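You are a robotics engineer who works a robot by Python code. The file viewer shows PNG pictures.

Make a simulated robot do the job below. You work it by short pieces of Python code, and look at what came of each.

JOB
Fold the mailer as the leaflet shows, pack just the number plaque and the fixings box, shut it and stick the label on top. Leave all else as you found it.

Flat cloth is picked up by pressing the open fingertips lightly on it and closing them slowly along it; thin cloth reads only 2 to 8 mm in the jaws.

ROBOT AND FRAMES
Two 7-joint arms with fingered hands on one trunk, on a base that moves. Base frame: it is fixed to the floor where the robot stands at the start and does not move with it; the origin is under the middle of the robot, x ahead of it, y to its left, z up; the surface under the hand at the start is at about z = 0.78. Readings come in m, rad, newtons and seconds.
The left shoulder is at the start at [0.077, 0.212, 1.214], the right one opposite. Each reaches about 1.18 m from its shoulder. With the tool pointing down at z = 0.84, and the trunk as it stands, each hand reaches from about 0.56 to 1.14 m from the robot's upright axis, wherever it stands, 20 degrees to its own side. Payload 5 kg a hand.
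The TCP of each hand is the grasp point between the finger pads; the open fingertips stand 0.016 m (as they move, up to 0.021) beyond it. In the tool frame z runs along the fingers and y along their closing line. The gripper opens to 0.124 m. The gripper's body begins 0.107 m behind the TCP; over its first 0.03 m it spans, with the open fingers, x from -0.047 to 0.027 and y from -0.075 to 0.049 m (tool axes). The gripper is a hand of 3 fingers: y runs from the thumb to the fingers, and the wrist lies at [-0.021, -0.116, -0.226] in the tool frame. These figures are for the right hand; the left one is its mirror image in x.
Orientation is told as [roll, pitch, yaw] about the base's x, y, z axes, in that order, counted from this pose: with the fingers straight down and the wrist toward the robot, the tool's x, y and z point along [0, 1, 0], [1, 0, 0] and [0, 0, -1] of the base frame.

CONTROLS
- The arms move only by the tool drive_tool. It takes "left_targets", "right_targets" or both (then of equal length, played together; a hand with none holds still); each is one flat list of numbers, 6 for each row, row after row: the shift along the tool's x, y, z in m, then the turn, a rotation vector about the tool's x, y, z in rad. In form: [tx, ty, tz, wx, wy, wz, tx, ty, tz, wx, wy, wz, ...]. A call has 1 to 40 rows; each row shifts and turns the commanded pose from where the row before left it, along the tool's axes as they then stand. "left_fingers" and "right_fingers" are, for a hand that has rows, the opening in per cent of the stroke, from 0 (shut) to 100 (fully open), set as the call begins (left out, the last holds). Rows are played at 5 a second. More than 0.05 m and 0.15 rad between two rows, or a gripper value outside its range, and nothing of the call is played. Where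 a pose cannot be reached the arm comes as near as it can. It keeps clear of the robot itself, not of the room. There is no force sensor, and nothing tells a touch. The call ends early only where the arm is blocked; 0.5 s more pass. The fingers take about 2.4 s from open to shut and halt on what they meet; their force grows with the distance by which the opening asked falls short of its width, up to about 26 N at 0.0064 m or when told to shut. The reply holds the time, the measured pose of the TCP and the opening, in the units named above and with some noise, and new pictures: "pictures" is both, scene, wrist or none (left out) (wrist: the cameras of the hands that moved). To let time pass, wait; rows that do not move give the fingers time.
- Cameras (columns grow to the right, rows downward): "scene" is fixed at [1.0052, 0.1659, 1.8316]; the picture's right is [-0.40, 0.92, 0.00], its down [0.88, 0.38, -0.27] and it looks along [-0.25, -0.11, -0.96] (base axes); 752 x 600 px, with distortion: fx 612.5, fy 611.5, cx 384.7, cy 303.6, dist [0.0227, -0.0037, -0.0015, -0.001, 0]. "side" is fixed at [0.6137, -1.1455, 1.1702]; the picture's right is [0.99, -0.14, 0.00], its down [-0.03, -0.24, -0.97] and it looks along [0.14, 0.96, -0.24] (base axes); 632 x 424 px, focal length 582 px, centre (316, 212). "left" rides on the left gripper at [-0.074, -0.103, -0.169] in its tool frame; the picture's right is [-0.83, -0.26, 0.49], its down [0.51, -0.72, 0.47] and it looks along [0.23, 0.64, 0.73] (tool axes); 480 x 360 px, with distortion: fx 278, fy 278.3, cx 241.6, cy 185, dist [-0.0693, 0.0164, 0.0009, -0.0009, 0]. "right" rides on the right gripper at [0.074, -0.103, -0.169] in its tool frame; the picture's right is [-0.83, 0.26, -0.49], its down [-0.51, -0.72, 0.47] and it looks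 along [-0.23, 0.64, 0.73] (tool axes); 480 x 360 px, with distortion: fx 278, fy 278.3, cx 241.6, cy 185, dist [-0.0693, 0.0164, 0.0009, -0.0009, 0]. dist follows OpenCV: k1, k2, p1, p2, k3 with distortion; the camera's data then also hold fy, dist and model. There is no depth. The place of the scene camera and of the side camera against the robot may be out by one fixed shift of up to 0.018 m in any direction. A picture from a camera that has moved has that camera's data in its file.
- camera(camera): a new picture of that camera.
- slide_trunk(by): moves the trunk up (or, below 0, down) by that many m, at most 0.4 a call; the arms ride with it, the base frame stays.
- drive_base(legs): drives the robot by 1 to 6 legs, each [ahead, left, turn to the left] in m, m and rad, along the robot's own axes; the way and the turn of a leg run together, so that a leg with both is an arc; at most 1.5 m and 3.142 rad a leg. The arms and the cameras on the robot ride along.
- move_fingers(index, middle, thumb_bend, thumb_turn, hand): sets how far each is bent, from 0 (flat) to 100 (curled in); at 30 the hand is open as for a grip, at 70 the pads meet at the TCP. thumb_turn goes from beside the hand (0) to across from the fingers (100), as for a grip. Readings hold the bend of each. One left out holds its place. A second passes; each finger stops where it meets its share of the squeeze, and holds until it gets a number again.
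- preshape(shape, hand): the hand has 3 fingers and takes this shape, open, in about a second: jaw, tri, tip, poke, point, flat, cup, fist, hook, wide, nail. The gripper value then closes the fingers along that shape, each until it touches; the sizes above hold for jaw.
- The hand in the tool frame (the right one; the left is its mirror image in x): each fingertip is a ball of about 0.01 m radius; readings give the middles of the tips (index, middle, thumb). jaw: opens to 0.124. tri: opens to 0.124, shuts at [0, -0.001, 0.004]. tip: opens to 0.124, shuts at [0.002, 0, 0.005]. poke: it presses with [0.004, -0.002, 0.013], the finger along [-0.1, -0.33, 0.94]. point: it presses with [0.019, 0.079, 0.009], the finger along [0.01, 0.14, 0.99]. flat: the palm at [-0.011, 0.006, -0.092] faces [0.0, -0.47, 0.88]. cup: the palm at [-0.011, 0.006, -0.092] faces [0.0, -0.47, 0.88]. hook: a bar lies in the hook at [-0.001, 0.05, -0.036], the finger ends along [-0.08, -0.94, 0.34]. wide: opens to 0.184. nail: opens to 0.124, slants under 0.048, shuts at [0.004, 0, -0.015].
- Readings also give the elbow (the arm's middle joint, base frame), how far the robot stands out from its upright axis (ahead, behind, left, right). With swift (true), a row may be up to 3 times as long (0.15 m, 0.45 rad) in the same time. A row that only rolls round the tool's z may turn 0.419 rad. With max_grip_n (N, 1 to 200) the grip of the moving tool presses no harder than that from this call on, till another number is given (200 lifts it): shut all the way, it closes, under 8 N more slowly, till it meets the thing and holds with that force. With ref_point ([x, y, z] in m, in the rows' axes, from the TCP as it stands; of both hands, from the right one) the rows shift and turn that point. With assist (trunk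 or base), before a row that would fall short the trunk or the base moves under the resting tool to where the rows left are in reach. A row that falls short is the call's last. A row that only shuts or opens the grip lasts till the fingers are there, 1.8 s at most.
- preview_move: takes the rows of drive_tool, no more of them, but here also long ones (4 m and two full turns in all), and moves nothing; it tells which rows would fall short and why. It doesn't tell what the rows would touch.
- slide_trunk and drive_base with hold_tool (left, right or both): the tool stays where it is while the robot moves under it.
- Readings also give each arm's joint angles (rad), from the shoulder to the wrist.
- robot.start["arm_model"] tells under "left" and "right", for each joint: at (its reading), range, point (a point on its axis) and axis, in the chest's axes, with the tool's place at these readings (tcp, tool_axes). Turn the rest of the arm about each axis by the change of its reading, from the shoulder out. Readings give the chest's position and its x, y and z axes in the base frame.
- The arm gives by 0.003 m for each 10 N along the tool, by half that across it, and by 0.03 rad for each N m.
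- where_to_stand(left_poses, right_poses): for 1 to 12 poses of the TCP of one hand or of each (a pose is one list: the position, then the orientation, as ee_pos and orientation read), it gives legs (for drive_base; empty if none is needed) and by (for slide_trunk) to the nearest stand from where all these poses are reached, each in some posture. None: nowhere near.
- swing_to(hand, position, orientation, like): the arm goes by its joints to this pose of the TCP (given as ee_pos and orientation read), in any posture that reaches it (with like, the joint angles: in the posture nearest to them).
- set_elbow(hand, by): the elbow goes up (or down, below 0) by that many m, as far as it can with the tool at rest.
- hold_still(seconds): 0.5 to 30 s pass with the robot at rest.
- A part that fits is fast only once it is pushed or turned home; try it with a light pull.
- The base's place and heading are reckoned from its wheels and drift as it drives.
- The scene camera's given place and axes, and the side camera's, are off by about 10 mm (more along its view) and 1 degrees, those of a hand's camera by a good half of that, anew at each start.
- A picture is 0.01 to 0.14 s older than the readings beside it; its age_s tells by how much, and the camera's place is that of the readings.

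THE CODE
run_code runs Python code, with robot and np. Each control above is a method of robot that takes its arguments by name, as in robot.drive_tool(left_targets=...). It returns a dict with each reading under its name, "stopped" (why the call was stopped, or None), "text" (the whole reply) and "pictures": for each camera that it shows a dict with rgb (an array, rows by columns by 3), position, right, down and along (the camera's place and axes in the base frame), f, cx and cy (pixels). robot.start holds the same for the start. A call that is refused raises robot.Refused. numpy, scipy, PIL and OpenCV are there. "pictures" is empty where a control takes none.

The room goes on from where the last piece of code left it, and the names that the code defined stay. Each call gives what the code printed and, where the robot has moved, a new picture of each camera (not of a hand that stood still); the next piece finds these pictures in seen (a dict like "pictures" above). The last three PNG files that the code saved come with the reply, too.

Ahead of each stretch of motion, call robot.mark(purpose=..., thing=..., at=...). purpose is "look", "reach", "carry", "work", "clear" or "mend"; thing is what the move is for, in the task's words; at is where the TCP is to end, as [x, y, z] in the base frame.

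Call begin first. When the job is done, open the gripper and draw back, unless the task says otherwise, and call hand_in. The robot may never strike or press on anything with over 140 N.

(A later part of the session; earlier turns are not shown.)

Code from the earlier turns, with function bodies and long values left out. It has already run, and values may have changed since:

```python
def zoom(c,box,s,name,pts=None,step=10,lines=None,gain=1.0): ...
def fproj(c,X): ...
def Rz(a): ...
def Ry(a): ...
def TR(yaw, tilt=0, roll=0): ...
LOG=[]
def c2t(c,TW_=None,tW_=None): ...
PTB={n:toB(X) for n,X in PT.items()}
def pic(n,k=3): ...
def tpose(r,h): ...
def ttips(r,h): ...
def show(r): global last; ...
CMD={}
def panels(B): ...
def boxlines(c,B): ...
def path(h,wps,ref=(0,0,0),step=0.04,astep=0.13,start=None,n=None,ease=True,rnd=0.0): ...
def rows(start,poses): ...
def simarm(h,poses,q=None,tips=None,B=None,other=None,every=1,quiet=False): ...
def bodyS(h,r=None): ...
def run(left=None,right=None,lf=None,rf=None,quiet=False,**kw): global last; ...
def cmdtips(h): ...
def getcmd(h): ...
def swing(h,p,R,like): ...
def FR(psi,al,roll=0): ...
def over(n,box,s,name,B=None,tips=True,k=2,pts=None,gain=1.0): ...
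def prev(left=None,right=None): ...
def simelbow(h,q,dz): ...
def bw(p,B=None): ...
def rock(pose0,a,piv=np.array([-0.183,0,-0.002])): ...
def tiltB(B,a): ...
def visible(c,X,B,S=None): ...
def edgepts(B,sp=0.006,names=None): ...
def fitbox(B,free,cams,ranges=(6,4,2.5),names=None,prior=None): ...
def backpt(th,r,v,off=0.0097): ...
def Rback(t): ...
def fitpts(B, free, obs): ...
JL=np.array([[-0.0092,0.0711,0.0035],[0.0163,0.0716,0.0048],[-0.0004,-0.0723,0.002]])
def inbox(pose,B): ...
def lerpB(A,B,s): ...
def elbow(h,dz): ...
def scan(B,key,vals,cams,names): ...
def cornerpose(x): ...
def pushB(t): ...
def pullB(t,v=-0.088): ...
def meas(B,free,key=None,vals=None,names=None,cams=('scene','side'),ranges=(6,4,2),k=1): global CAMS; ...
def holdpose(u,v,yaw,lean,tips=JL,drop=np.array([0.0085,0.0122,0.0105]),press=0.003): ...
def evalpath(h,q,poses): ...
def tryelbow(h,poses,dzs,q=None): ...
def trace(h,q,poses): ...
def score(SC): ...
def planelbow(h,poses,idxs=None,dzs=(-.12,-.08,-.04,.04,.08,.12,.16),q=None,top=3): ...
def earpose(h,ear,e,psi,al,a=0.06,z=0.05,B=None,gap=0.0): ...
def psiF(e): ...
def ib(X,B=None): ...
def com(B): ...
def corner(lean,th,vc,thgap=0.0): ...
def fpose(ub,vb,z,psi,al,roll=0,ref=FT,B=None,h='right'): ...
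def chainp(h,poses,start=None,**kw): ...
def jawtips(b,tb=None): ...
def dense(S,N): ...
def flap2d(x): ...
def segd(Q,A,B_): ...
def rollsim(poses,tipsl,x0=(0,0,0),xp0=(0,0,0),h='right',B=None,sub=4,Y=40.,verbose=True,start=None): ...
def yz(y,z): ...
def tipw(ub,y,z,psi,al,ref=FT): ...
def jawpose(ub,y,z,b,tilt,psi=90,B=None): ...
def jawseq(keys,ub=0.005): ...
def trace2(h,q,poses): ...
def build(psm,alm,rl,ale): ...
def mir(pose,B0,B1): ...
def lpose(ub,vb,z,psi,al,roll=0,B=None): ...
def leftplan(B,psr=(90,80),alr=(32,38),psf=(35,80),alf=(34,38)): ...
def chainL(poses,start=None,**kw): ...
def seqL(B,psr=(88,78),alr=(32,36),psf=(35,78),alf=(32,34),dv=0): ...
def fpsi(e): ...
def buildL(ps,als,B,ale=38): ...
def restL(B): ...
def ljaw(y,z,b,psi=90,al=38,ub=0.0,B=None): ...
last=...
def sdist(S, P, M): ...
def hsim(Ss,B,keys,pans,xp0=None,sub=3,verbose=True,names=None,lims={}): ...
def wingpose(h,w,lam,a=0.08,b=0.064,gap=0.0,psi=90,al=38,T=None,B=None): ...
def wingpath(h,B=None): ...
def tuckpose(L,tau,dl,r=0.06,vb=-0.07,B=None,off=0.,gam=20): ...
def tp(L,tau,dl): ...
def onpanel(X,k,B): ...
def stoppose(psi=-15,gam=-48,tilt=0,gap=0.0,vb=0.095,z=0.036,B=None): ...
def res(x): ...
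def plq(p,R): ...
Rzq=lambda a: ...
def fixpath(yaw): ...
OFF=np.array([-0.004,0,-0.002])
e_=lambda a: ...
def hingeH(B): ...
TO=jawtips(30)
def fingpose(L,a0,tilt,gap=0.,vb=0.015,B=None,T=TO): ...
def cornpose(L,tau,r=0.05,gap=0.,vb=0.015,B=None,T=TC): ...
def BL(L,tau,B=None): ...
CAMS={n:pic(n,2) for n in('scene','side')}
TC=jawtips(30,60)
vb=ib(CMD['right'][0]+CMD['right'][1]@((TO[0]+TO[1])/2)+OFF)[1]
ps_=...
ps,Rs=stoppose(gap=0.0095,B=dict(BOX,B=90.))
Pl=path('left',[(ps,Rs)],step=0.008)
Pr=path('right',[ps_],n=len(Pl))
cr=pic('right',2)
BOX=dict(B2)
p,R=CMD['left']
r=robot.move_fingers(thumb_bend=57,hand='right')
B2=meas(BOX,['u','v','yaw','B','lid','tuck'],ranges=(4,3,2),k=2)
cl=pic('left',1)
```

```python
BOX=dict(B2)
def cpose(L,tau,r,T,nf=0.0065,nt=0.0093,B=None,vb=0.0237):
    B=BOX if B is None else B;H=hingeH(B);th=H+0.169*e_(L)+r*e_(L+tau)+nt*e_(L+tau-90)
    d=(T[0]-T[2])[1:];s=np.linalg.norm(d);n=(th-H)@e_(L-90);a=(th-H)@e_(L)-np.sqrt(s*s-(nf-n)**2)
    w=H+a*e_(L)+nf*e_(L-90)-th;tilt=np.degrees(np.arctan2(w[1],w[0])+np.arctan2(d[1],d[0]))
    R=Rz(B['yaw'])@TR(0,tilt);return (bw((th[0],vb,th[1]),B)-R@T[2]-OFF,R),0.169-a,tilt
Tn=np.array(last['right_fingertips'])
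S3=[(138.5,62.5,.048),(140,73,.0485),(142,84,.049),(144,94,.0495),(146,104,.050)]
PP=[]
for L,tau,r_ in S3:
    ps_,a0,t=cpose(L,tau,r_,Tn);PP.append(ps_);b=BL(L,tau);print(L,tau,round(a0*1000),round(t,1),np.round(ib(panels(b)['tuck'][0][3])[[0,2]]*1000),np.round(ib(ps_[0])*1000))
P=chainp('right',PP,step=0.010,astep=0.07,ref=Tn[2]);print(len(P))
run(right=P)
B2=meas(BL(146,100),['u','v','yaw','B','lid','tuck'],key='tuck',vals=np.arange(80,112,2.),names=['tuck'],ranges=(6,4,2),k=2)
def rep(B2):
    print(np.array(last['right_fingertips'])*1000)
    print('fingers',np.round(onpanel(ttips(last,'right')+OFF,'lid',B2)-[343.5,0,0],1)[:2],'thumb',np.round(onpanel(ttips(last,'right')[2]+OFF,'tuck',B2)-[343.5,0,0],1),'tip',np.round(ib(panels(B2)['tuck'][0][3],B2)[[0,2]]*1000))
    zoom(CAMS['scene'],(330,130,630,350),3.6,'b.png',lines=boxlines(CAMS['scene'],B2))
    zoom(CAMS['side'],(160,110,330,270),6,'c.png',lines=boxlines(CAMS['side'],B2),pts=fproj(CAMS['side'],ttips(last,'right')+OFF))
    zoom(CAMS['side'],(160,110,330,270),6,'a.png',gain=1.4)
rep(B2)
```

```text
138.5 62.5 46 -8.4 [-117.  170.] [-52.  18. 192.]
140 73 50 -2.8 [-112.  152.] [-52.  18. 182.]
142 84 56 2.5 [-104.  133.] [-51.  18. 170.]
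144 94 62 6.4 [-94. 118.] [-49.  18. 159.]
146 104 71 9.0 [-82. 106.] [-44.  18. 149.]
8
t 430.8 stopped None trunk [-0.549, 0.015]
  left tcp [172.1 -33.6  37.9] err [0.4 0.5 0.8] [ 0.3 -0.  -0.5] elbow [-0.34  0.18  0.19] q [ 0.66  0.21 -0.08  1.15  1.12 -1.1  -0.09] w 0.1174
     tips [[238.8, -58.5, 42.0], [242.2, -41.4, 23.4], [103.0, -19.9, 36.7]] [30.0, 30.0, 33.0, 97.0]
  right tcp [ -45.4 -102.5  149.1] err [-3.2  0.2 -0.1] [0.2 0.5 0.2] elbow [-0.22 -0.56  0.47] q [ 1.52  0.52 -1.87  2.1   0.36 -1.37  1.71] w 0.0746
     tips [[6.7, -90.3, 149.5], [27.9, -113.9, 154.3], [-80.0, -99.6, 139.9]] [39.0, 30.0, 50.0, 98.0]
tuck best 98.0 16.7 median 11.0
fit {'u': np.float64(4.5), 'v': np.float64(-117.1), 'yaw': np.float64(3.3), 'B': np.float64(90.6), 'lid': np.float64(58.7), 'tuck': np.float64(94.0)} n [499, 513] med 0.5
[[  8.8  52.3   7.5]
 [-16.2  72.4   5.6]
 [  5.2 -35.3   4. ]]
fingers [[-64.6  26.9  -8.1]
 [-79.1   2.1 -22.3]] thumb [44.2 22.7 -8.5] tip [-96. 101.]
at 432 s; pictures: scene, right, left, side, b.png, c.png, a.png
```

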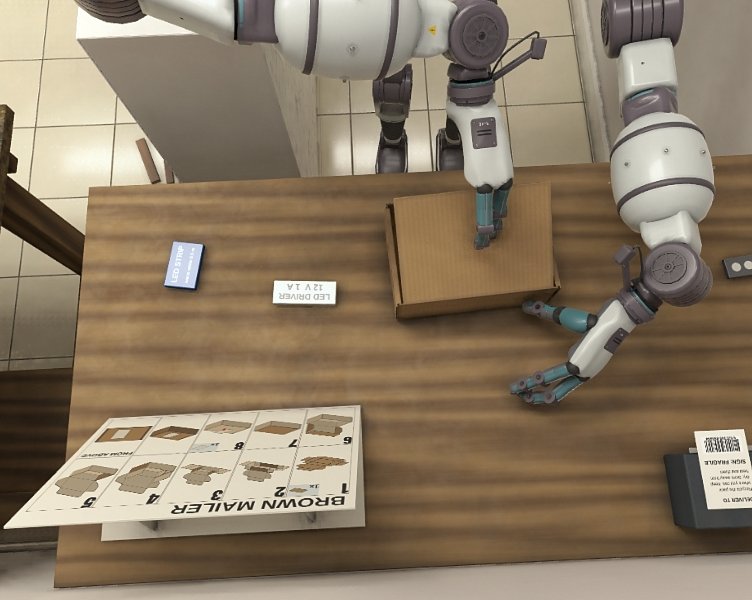

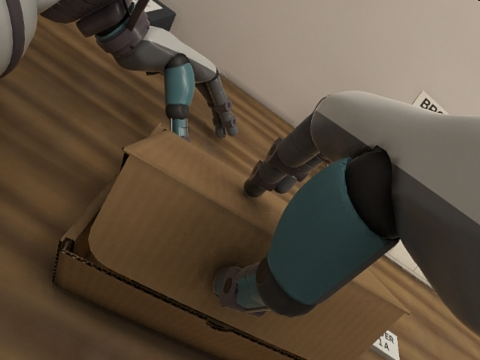

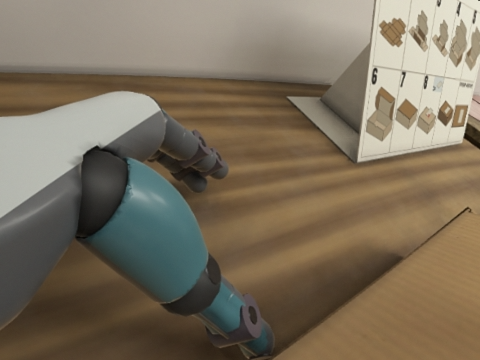

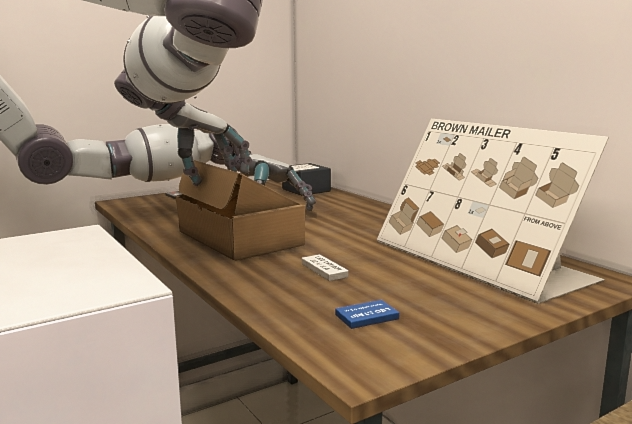

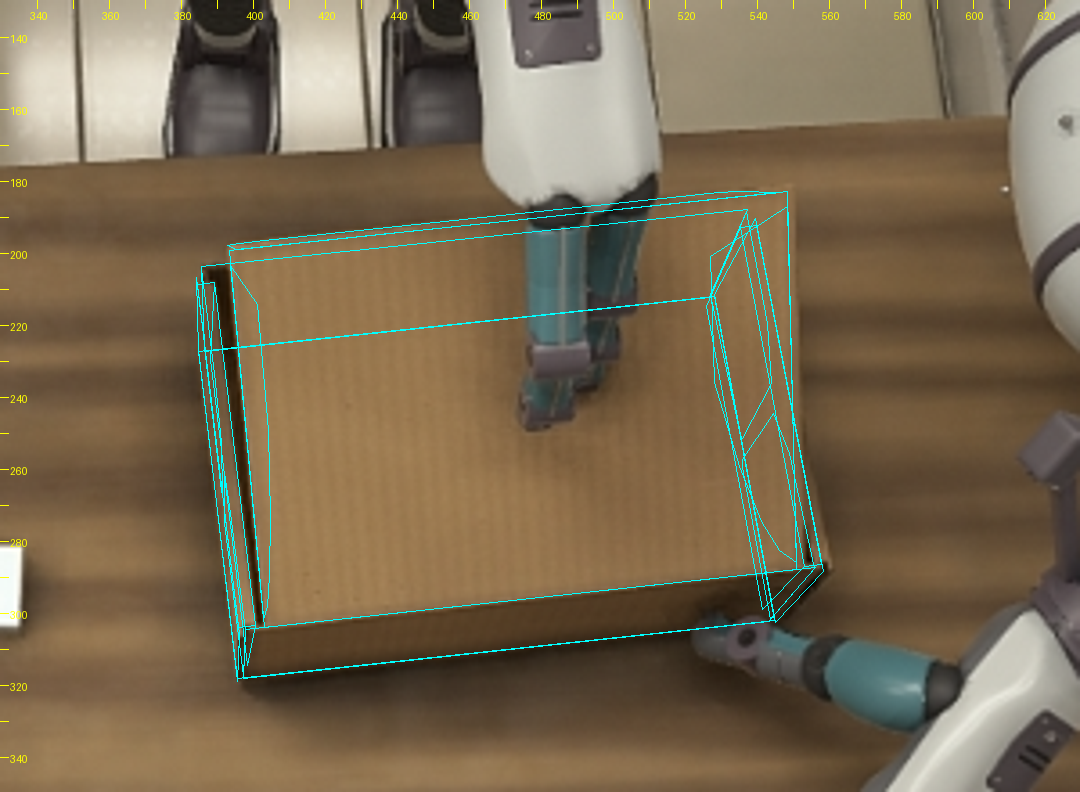

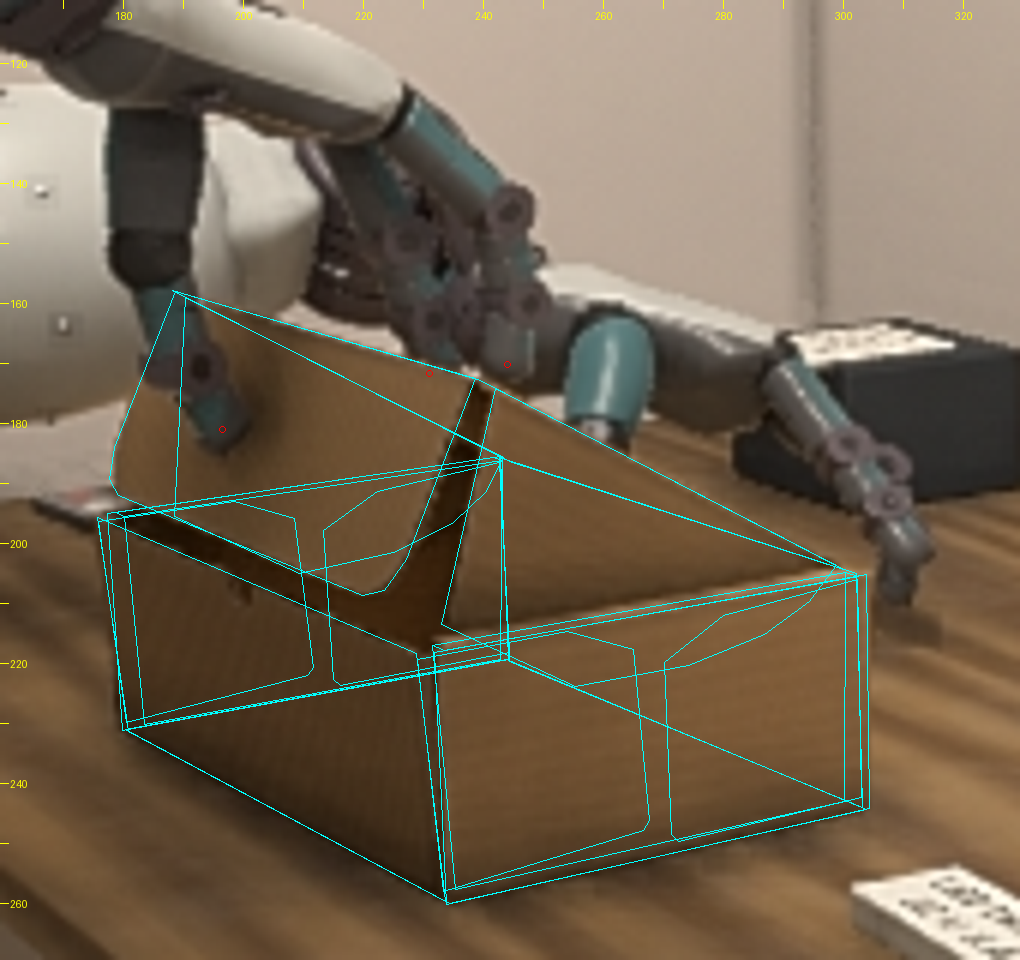

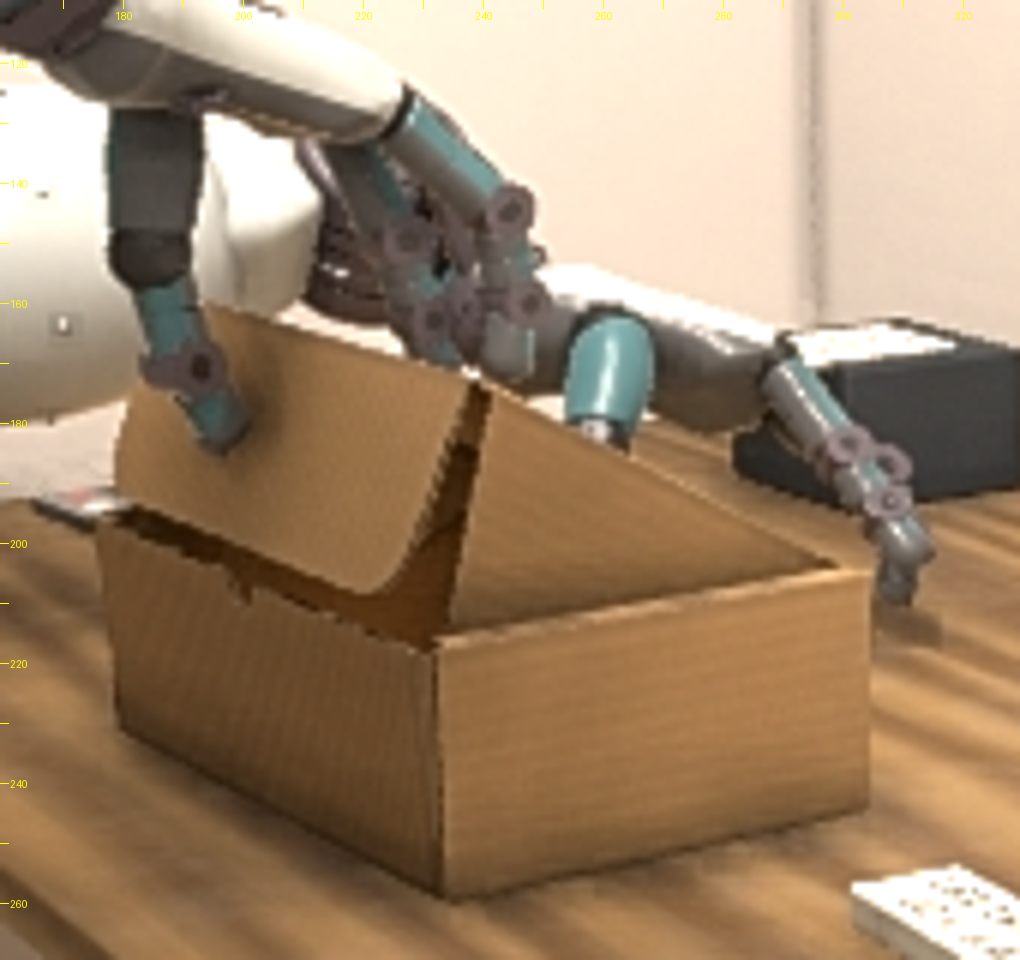

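```python
cr=pic('right',3)
cr2=c2t(cr,np.eye(3),OFF)
zoom(cr,(30,110,400,360),3,'a.png',gain=1.8)
zoom(cr,(30,110,400,360),3,'b.png',gain=1.8,lines=boxlines(cr2,B2))
zoom(CAMS['scene'],(375,185,425,235),16,'c.png',gain=1.6,lines=boxlines(CAMS['scene'],B2))
B3={k:float(v) for k,v in fitbox(dict(B2),['u','v','yaw','B','lid','tuck','F'],list(CAMS.values()),ranges=(3,2)).items()}
```

```text
fit {'u': np.float64(4.4), 'v': np.float64(-117.2), 'yaw': np.float64(3.4), 'B': np.float64(90.5), 'lid': np.float64(58.8), 'tuck': np.float64(94.0), 'F': np.float64(86.2)} n [499, 515] med 0.5
at 432 s; pictures: a.png, b.png, c.png
```

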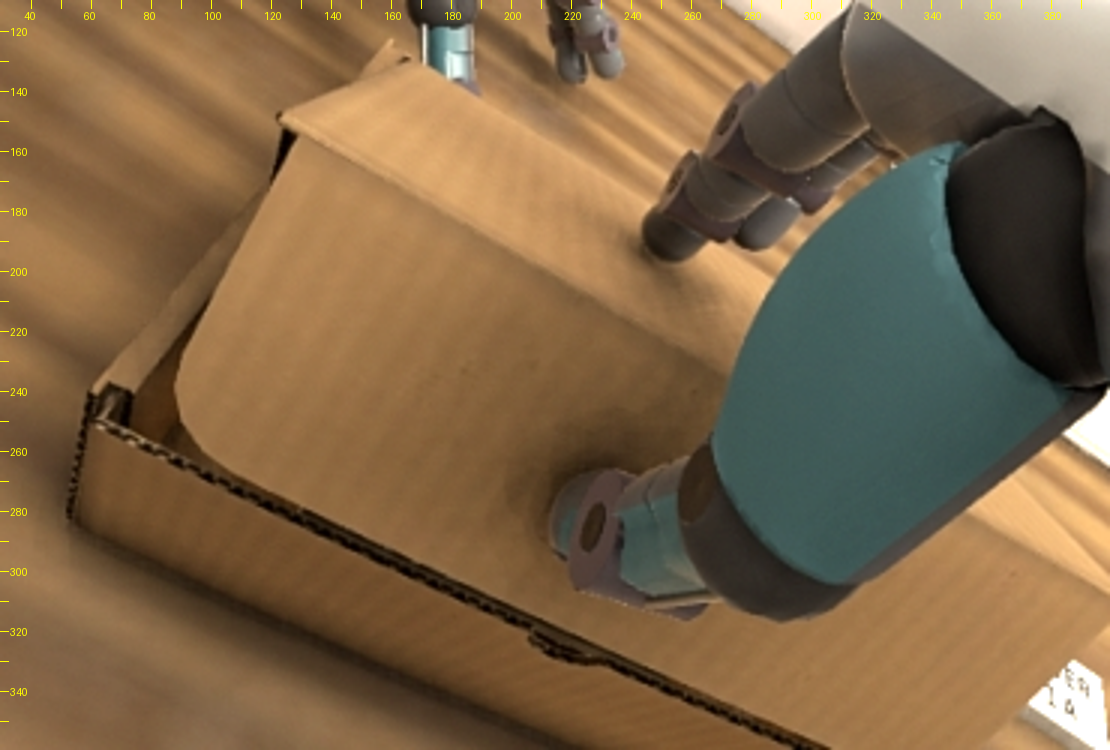

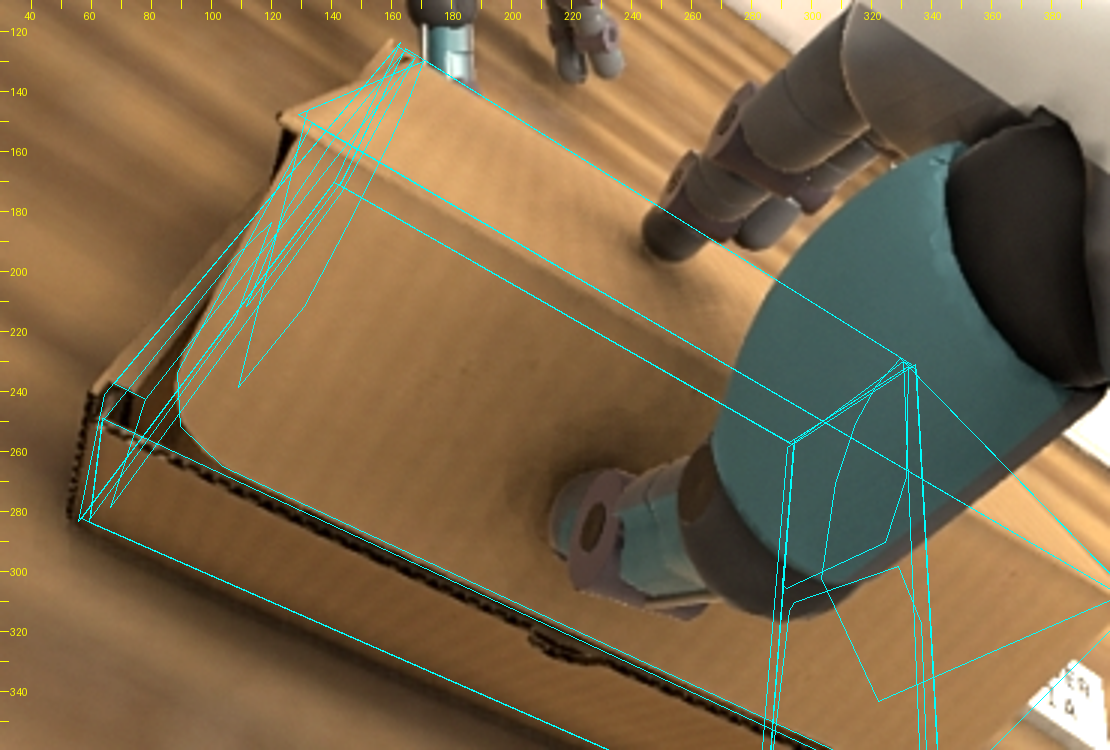

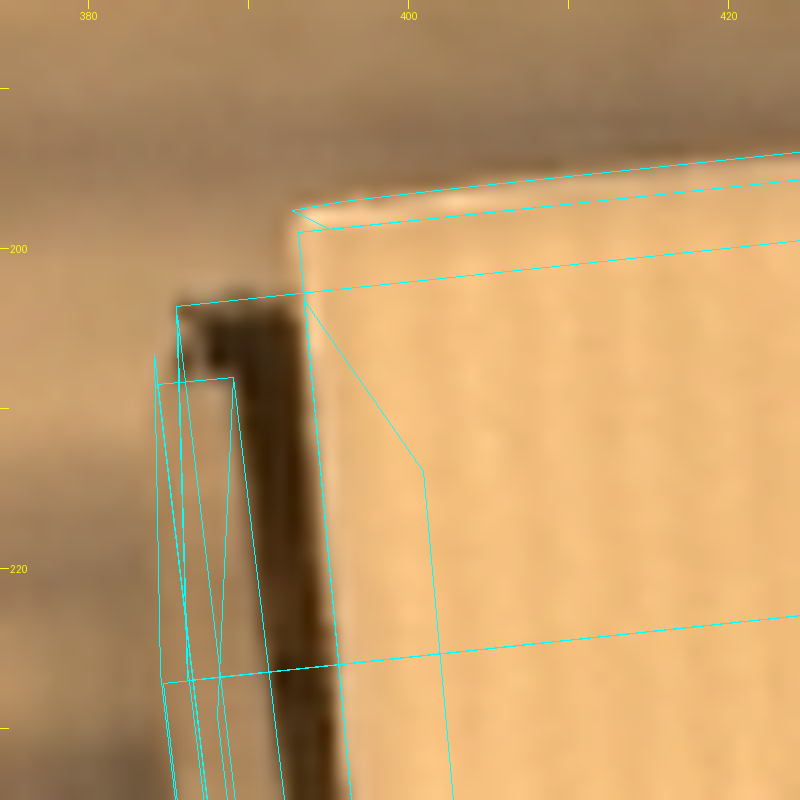

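```python
BOX=dict(B3)
p,R=CMD['right'];Rb=Rz(BOX['yaw'])
run(right=path('right',[(p+Rb@np.array([0.0083,0,-0.003]),R)],step=0.004),quiet=True)
B2=meas(BL(149,103),['u','v','yaw','B','lid','tuck'],ranges=(4,3,2),k=2)
rep(B2);tip=ib(panels(B2)['tuck'][0][3],B2)
def abouthinge(pose,a,B):
    H=hingeH(B);c=bw((H[0],0,H[1]),B)-OFF;Q=Rz(B['yaw'])@Ry(-a)@Rz(-B['yaw']);return c+Q@(pose[0]-c),Q@pose[1]
L=B2['B']+B2['lid'];print(L)
print(np.round(ib(abouthinge(CMD['right'],159-L,B2)[0],B2)*1000),np.round(ib(CMD['right'][0],B2)*1000))
if tip[0]>-0.087 and B2['tuck']>100:
    BOX=dict(B2)
    run(right=[abouthinge(CMD['right'],(159-L)*s,B2) for s in(0.12,0.3,0.5,0.7,0.88,1)])
    B2=meas(BL(159,BOX['tuck']),['u','v','yaw','B','lid','tuck'],ranges=(4,3,2),k=1);rep(B2)
```

```text
fit {'u': np.float64(4.6), 'v': np.float64(-117.3), 'yaw': np.float64(3.4), 'B': np.float64(90.6), 'lid': np.float64(58.9), 'tuck': np.float64(104.3)} n [456, 514] med 0.5
[[  8.8  52.3   7.5]
 [-16.2  72.4   5.6]
 [  5.3 -36.7   4.1]]
fingers [[-73.9  26.7  -9.1]
 [-88.5   1.8 -23.3]] thumb [43.7 22.7 -8.3] tip [-83.  95.]
149.452187203216
[-45.  17. 124.] [-38.  17. 146.]
t 434.4 stopped None trunk [-0.549, 0.015]
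  left tcp [172.5 -33.4  37.9] err [0.9 0.7 0.8] [ 0.3 -0.1 -0.2] elbow [-0.34  0.18  0.19] q [ 0.66  0.21 -0.08  1.15  1.11 -1.1  -0.09] w 0.1182
     tips [[239.4, -58.0, 42.1], [242.6, -40.9, 23.5], [101.3, -18.6, 36.1]] [30.0, 30.0, 16.0, 98.0]
  right tcp [ -45.8 -102.3  123.9] err [-4.1  0.4 -0.5] [0.2 0.3 0.5] elbow [-0.22 -0.56  0.44] q [ 1.45  0.52 -1.93  2.1   0.08 -1.41  1.81] w 0.0751
     tips [[5.5, -89.8, 133.2], [25.7, -113.4, 141.2], [-79.8, -99.2, 108.1]] [39.0, 30.0, 49.0, 98.0]
fit {'u': np.float64(4.2), 'v': np.float64(-117.2), 'yaw': np.float64(4.1), 'B': np.float64(91.0), 'lid': np.float64(67.7), 'tuck': np.float64(105.6)} n [501, 571] med 0.52
[[  8.8  52.3   7.5]
 [-16.2  72.4   5.6]
 [  5.4 -37.    4.4]]
fingers [[-73.3  27.5  -9.9]
 [-87.6   2.5 -24. ]] thumb [43.7 24.2 -9.6] tip [-81.  68.]
at 434 s; pictures: scene, right, left, side, b.png, c.png, a.png
```

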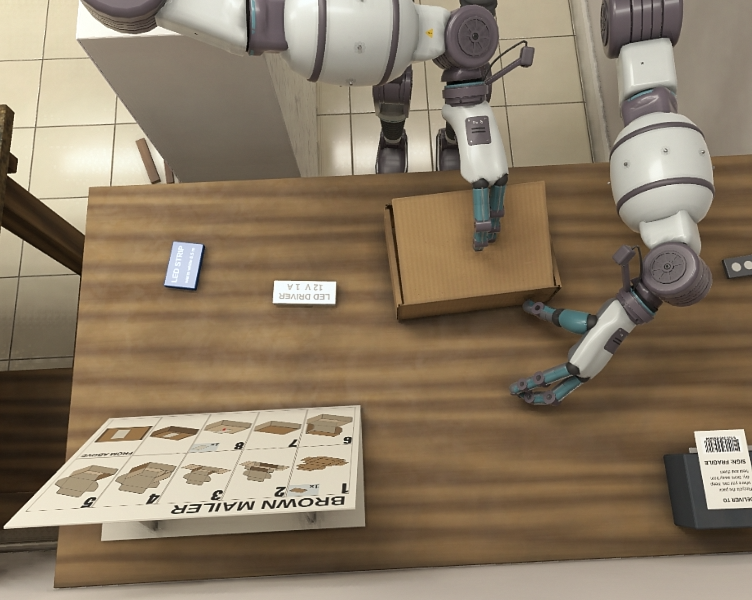

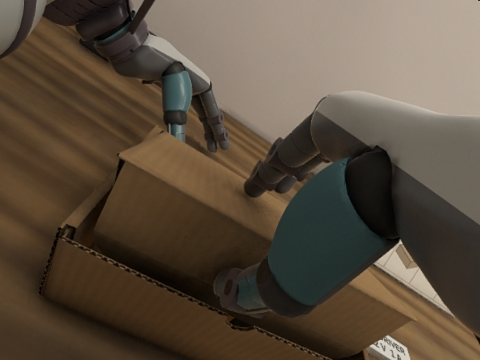

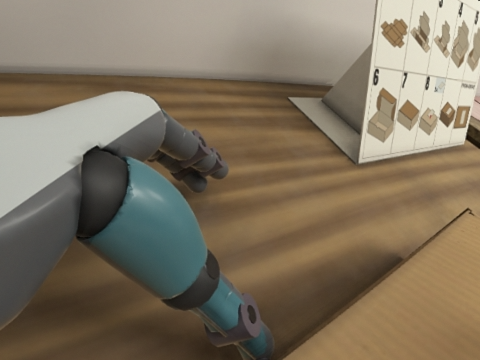

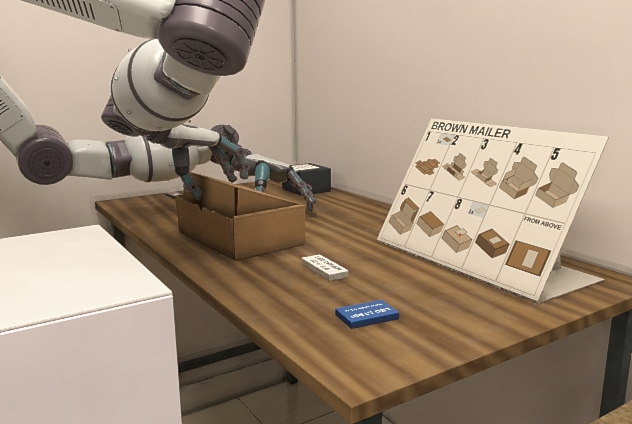

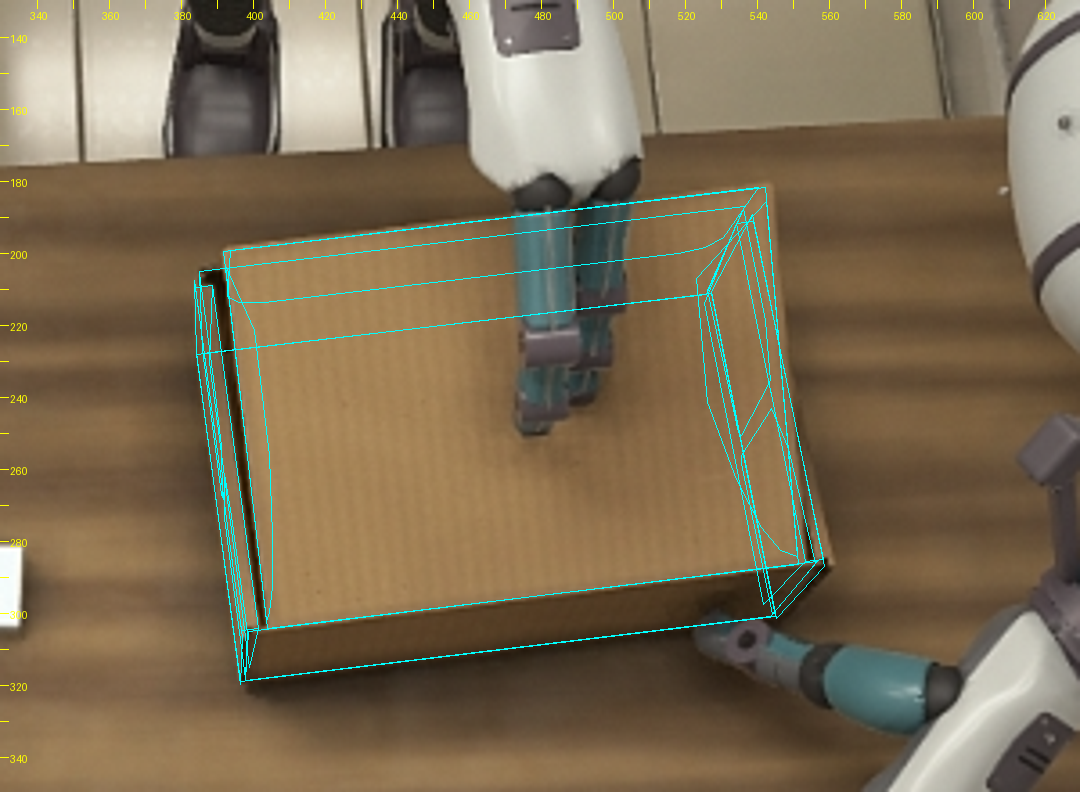

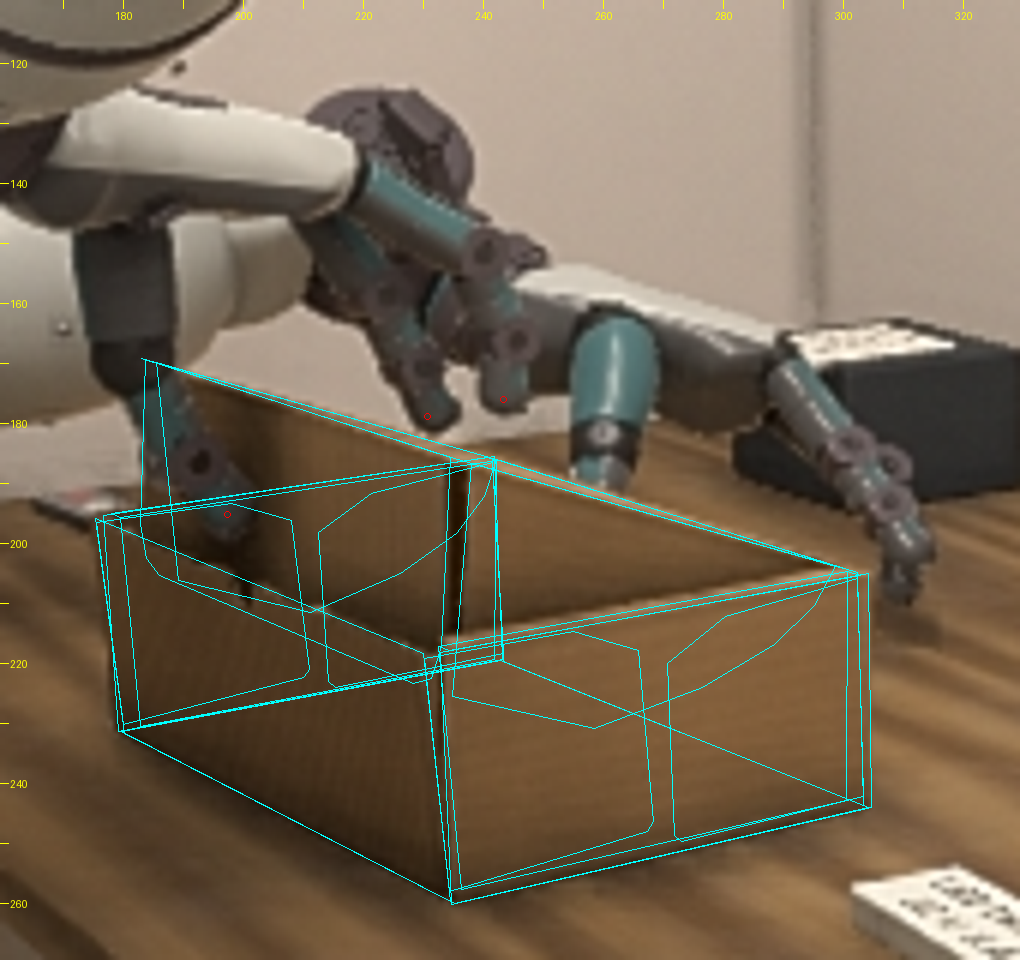

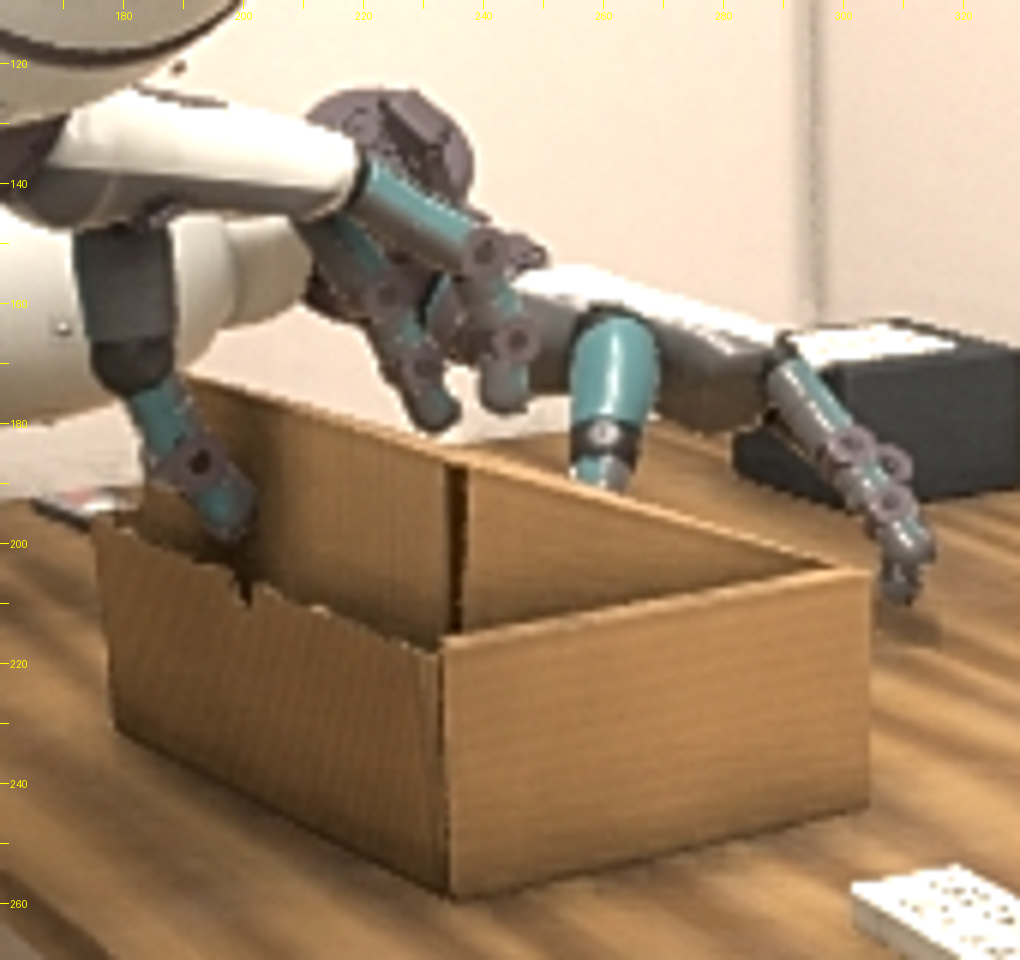

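```python
BOX=dict(B2)
r=robot.move_fingers(thumb_bend=30,hand='right');show(r)
B2=meas(BL(158,98),['u','v','yaw','B','lid','tuck'],ranges=(5,3,2),k=1);rep(B2)
Tn=np.array(last['right_fingertips']);L=B2['B']+B2['lid'];BOX=dict(B2)
def ipose(L,a0,tilt,T,nf=0.0065,vb=0.027,B=None):
    B=BOX if B is None else B;c=hingeH(B)+(0.169-a0)*e_(L)+nf*e_(L-90);R=Rz(B['yaw'])@TR(0,tilt)
    return bw((c[0],vb,c[1]),B)-R@T[0]-OFF,R
fi=onpanel(ttips(last,'right')+OFF,'lid',B2)[0];a0=(343.5-fi[0])/1000;vb=fi[1]/1000
if ib(panels(B2)['tuck'][0][3],B2)[2]<0.082:
    P=chainp('right',[ipose(L+(181-L)*s,a0+0.002*s,18-14*s,Tn,vb=vb) for s in(0.25,0.5,0.75,1)],step=0.006,ref=Tn[0]);print(len(P))
    run(right=P)
    B2=meas(dict(BOX,lid=178-BOX['B'],tuck=90),['u','v','yaw','B','lid'],ranges=(5,3,2),k=2);rep(B2)
```

```text
t 435.6 stopped None trunk [-0.549, 0.015]
  left tcp [171.8 -33.9  38.9] err [0.2 0.2 1.8] [ 0.3 -0.1 -0.1] elbow [-0.35  0.18  0.18] q [ 0.66  0.21 -0.08  1.16  1.11 -1.1  -0.09] w 0.1197
     tips [[238.7, -58.5, 43.1], [242.0, -41.3, 24.5], [93.3, -17.2, 41.0]] [30.0, 30.0, 11.0, 97.0]
  right tcp [ -42.5 -102.7  124.4] err [-0.9 -0.   0. ] [0.2 0.2 0.3] elbow [-0.23 -0.56  0.44] q [ 1.44  0.52 -1.93  2.09  0.08 -1.41  1.81] w 0.1106
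     tips [[8.7, -90.4, 133.8], [28.9, -114.2, 141.8], [-110.1, -110.5, 99.8]] [39.0, 30.0, 34.0, 99.0]
fit {'u': np.float64(0.7), 'v': np.float64(-117.8), 'yaw': np.float64(6.1), 'B': np.float64(90.9), 'lid': np.float64(70.1), 'tuck': np.float64(98.7)} n [501, 549] med 0.5
[[  8.8  52.3   7.5]
 [-16.2  72.4   5.6]
 [ -3.3 -72.2   1.9]]
fingers [[-80.7  26.8 -16.7]
 [-94.6   1.1 -30.1]] thumb [ 50.7  19.5 -29.9] tip [-89.  63.]
8
t 437.5 stopped None trunk [-0.549, 0.015]
  left tcp [171.5 -33.8  38.7] err [-0.2  0.3  1.6] [ 0.3  0.1 -0.1] elbow [-0.35  0.18  0.18] q [ 0.66  0.21 -0.08  1.16  1.11 -1.1  -0.09] w 0.1154
     tips [[238.4, -58.3, 42.7], [241.6, -41.1, 24.1], [100.8, -19.4, 37.6]] [30.0, 30.0, 34.0, 97.0]
  right tcp [ -53.1 -106.6   99.1] err [-2.1 -0.9  1.1] [ 0.1 -0.6  0. ] elbow [-0.22 -0.56  0.45] q [ 1.48  0.52 -1.9   2.03  0.38 -1.27  1.68] w 0.1126
     tips [[1.1, -92.9, 95.4], [20.8, -115.0, 99.3], [-123.6, -114.1, 91.3]] [38.0, 30.0, 34.0, 97.0]
fit {'u': np.float64(0.1), 'v': np.float64(-117.5), 'yaw': np.float64(6.6), 'B': np.float64(91.3), 'lid': np.float64(89.4)} n [577, 542] med 0.5
[[  7.9  54.9   8.1]
 [-16.2  72.4   5.6]
 [  0.  -71.2   2.1]]
fingers [[ -84.7   24.8   -7.3]
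 [-101.7    0.5  -10.9]] thumb [ -4.8  18.1 -41.6] tip [-84.   4.]
at 438 s; pictures: scene, right, side, b.png, c.png, a.png
```

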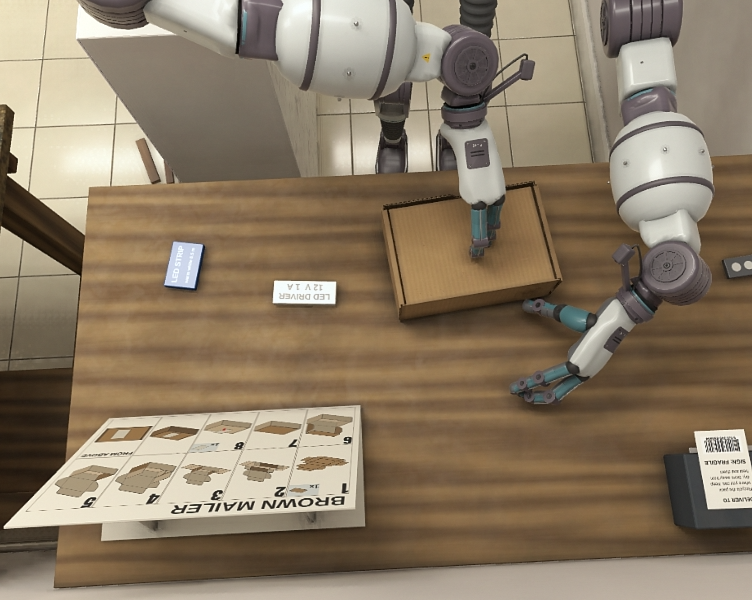

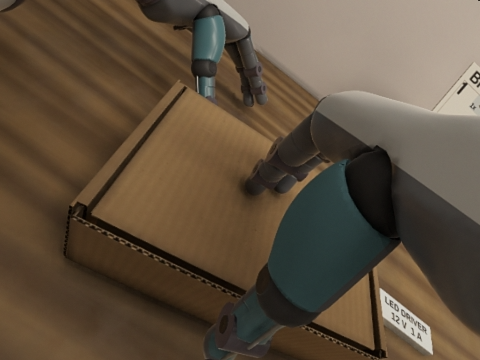

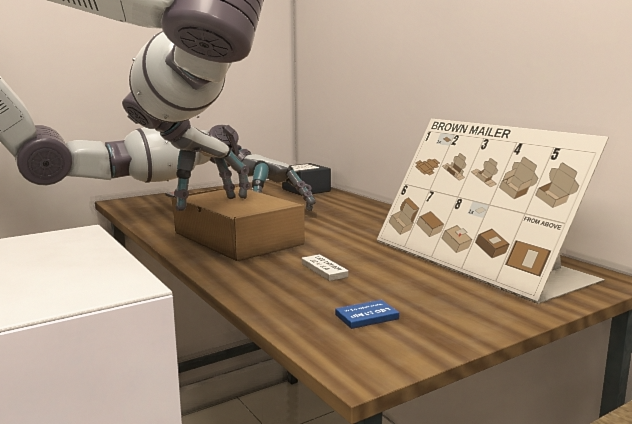

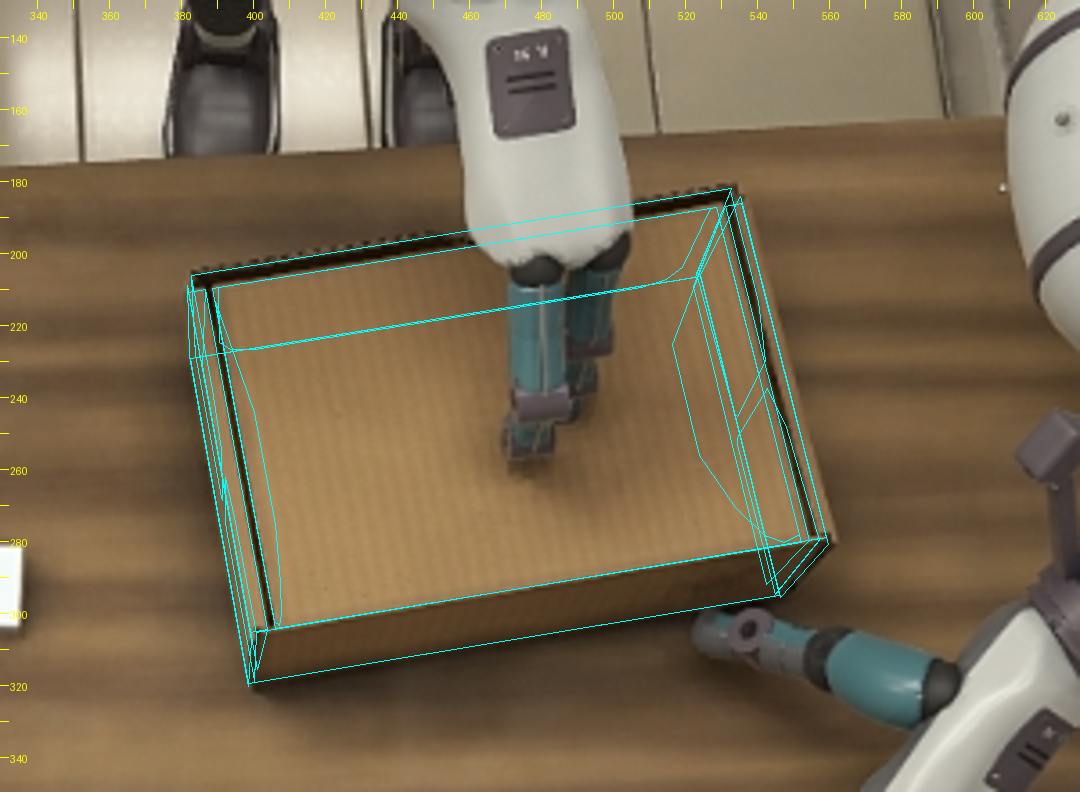

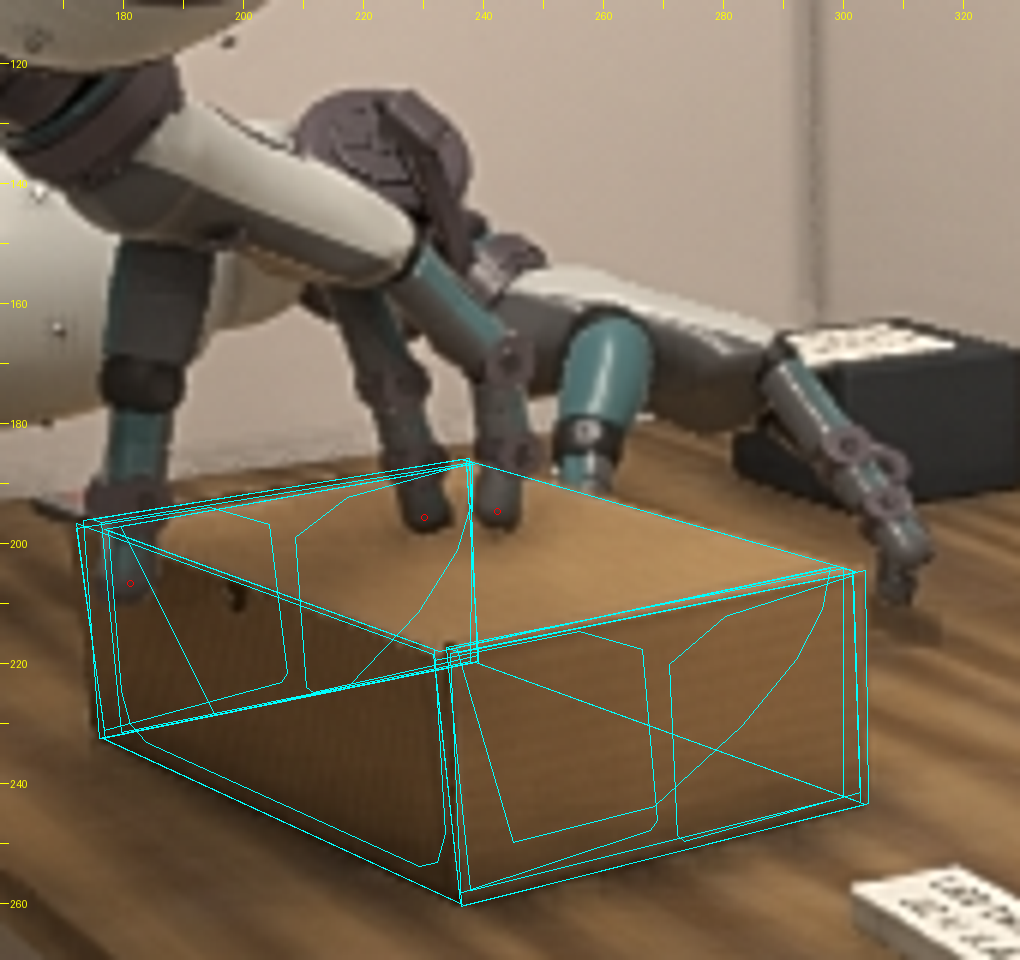

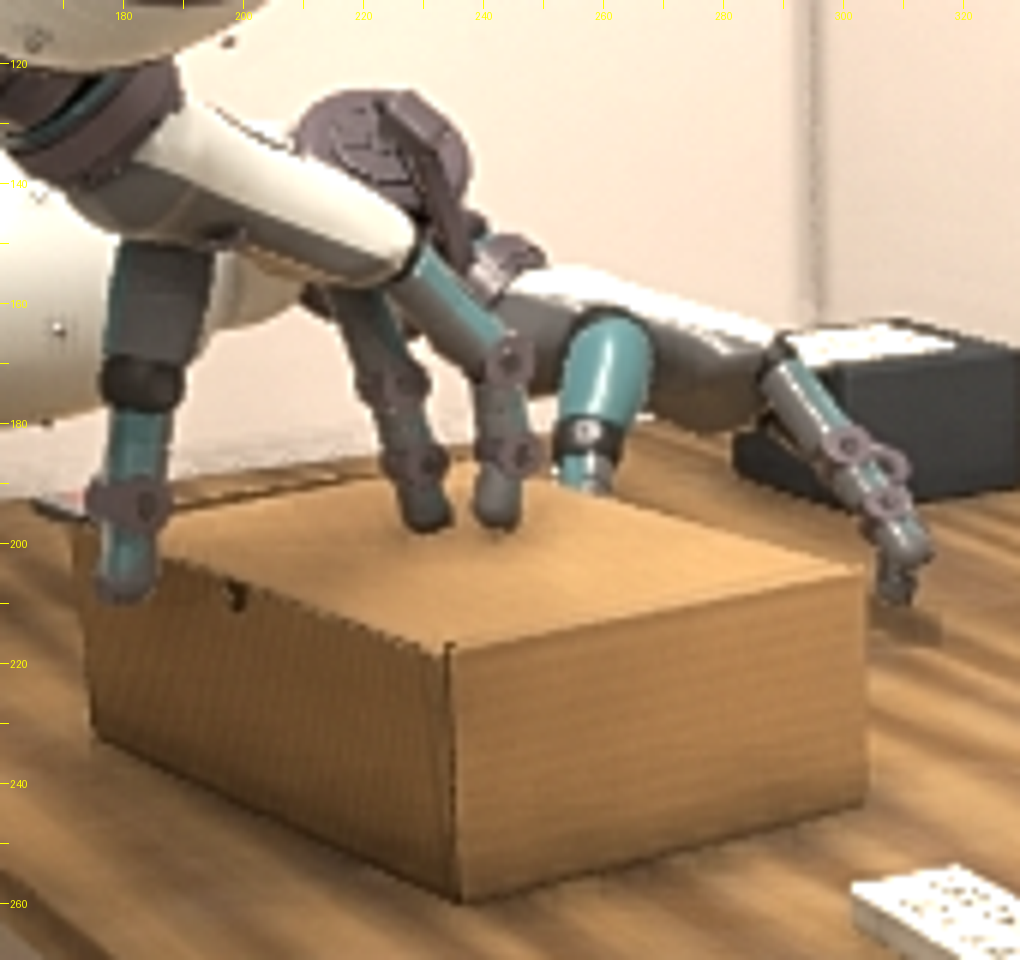

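```python
BOX=dict(B2)
cs=pic('scene',4);cd=pic('side',4)
LB=np.array([PTB[k] for k in('lbNR','lbNL','lbFL','lbFR','lbNR')])
zoom(cs,(650,410,752,545),8,'a.png',gain=1.2)
zoom(cd,(270,150,345,210),12,'b.png',gain=1.8,lines=[fproj(cd,LB)])
zoom(cd,(490,225,565,285),12,'c.png',gain=1.1)
```

```text
at 442 s; pictures: a.png, b.png, c.png
```

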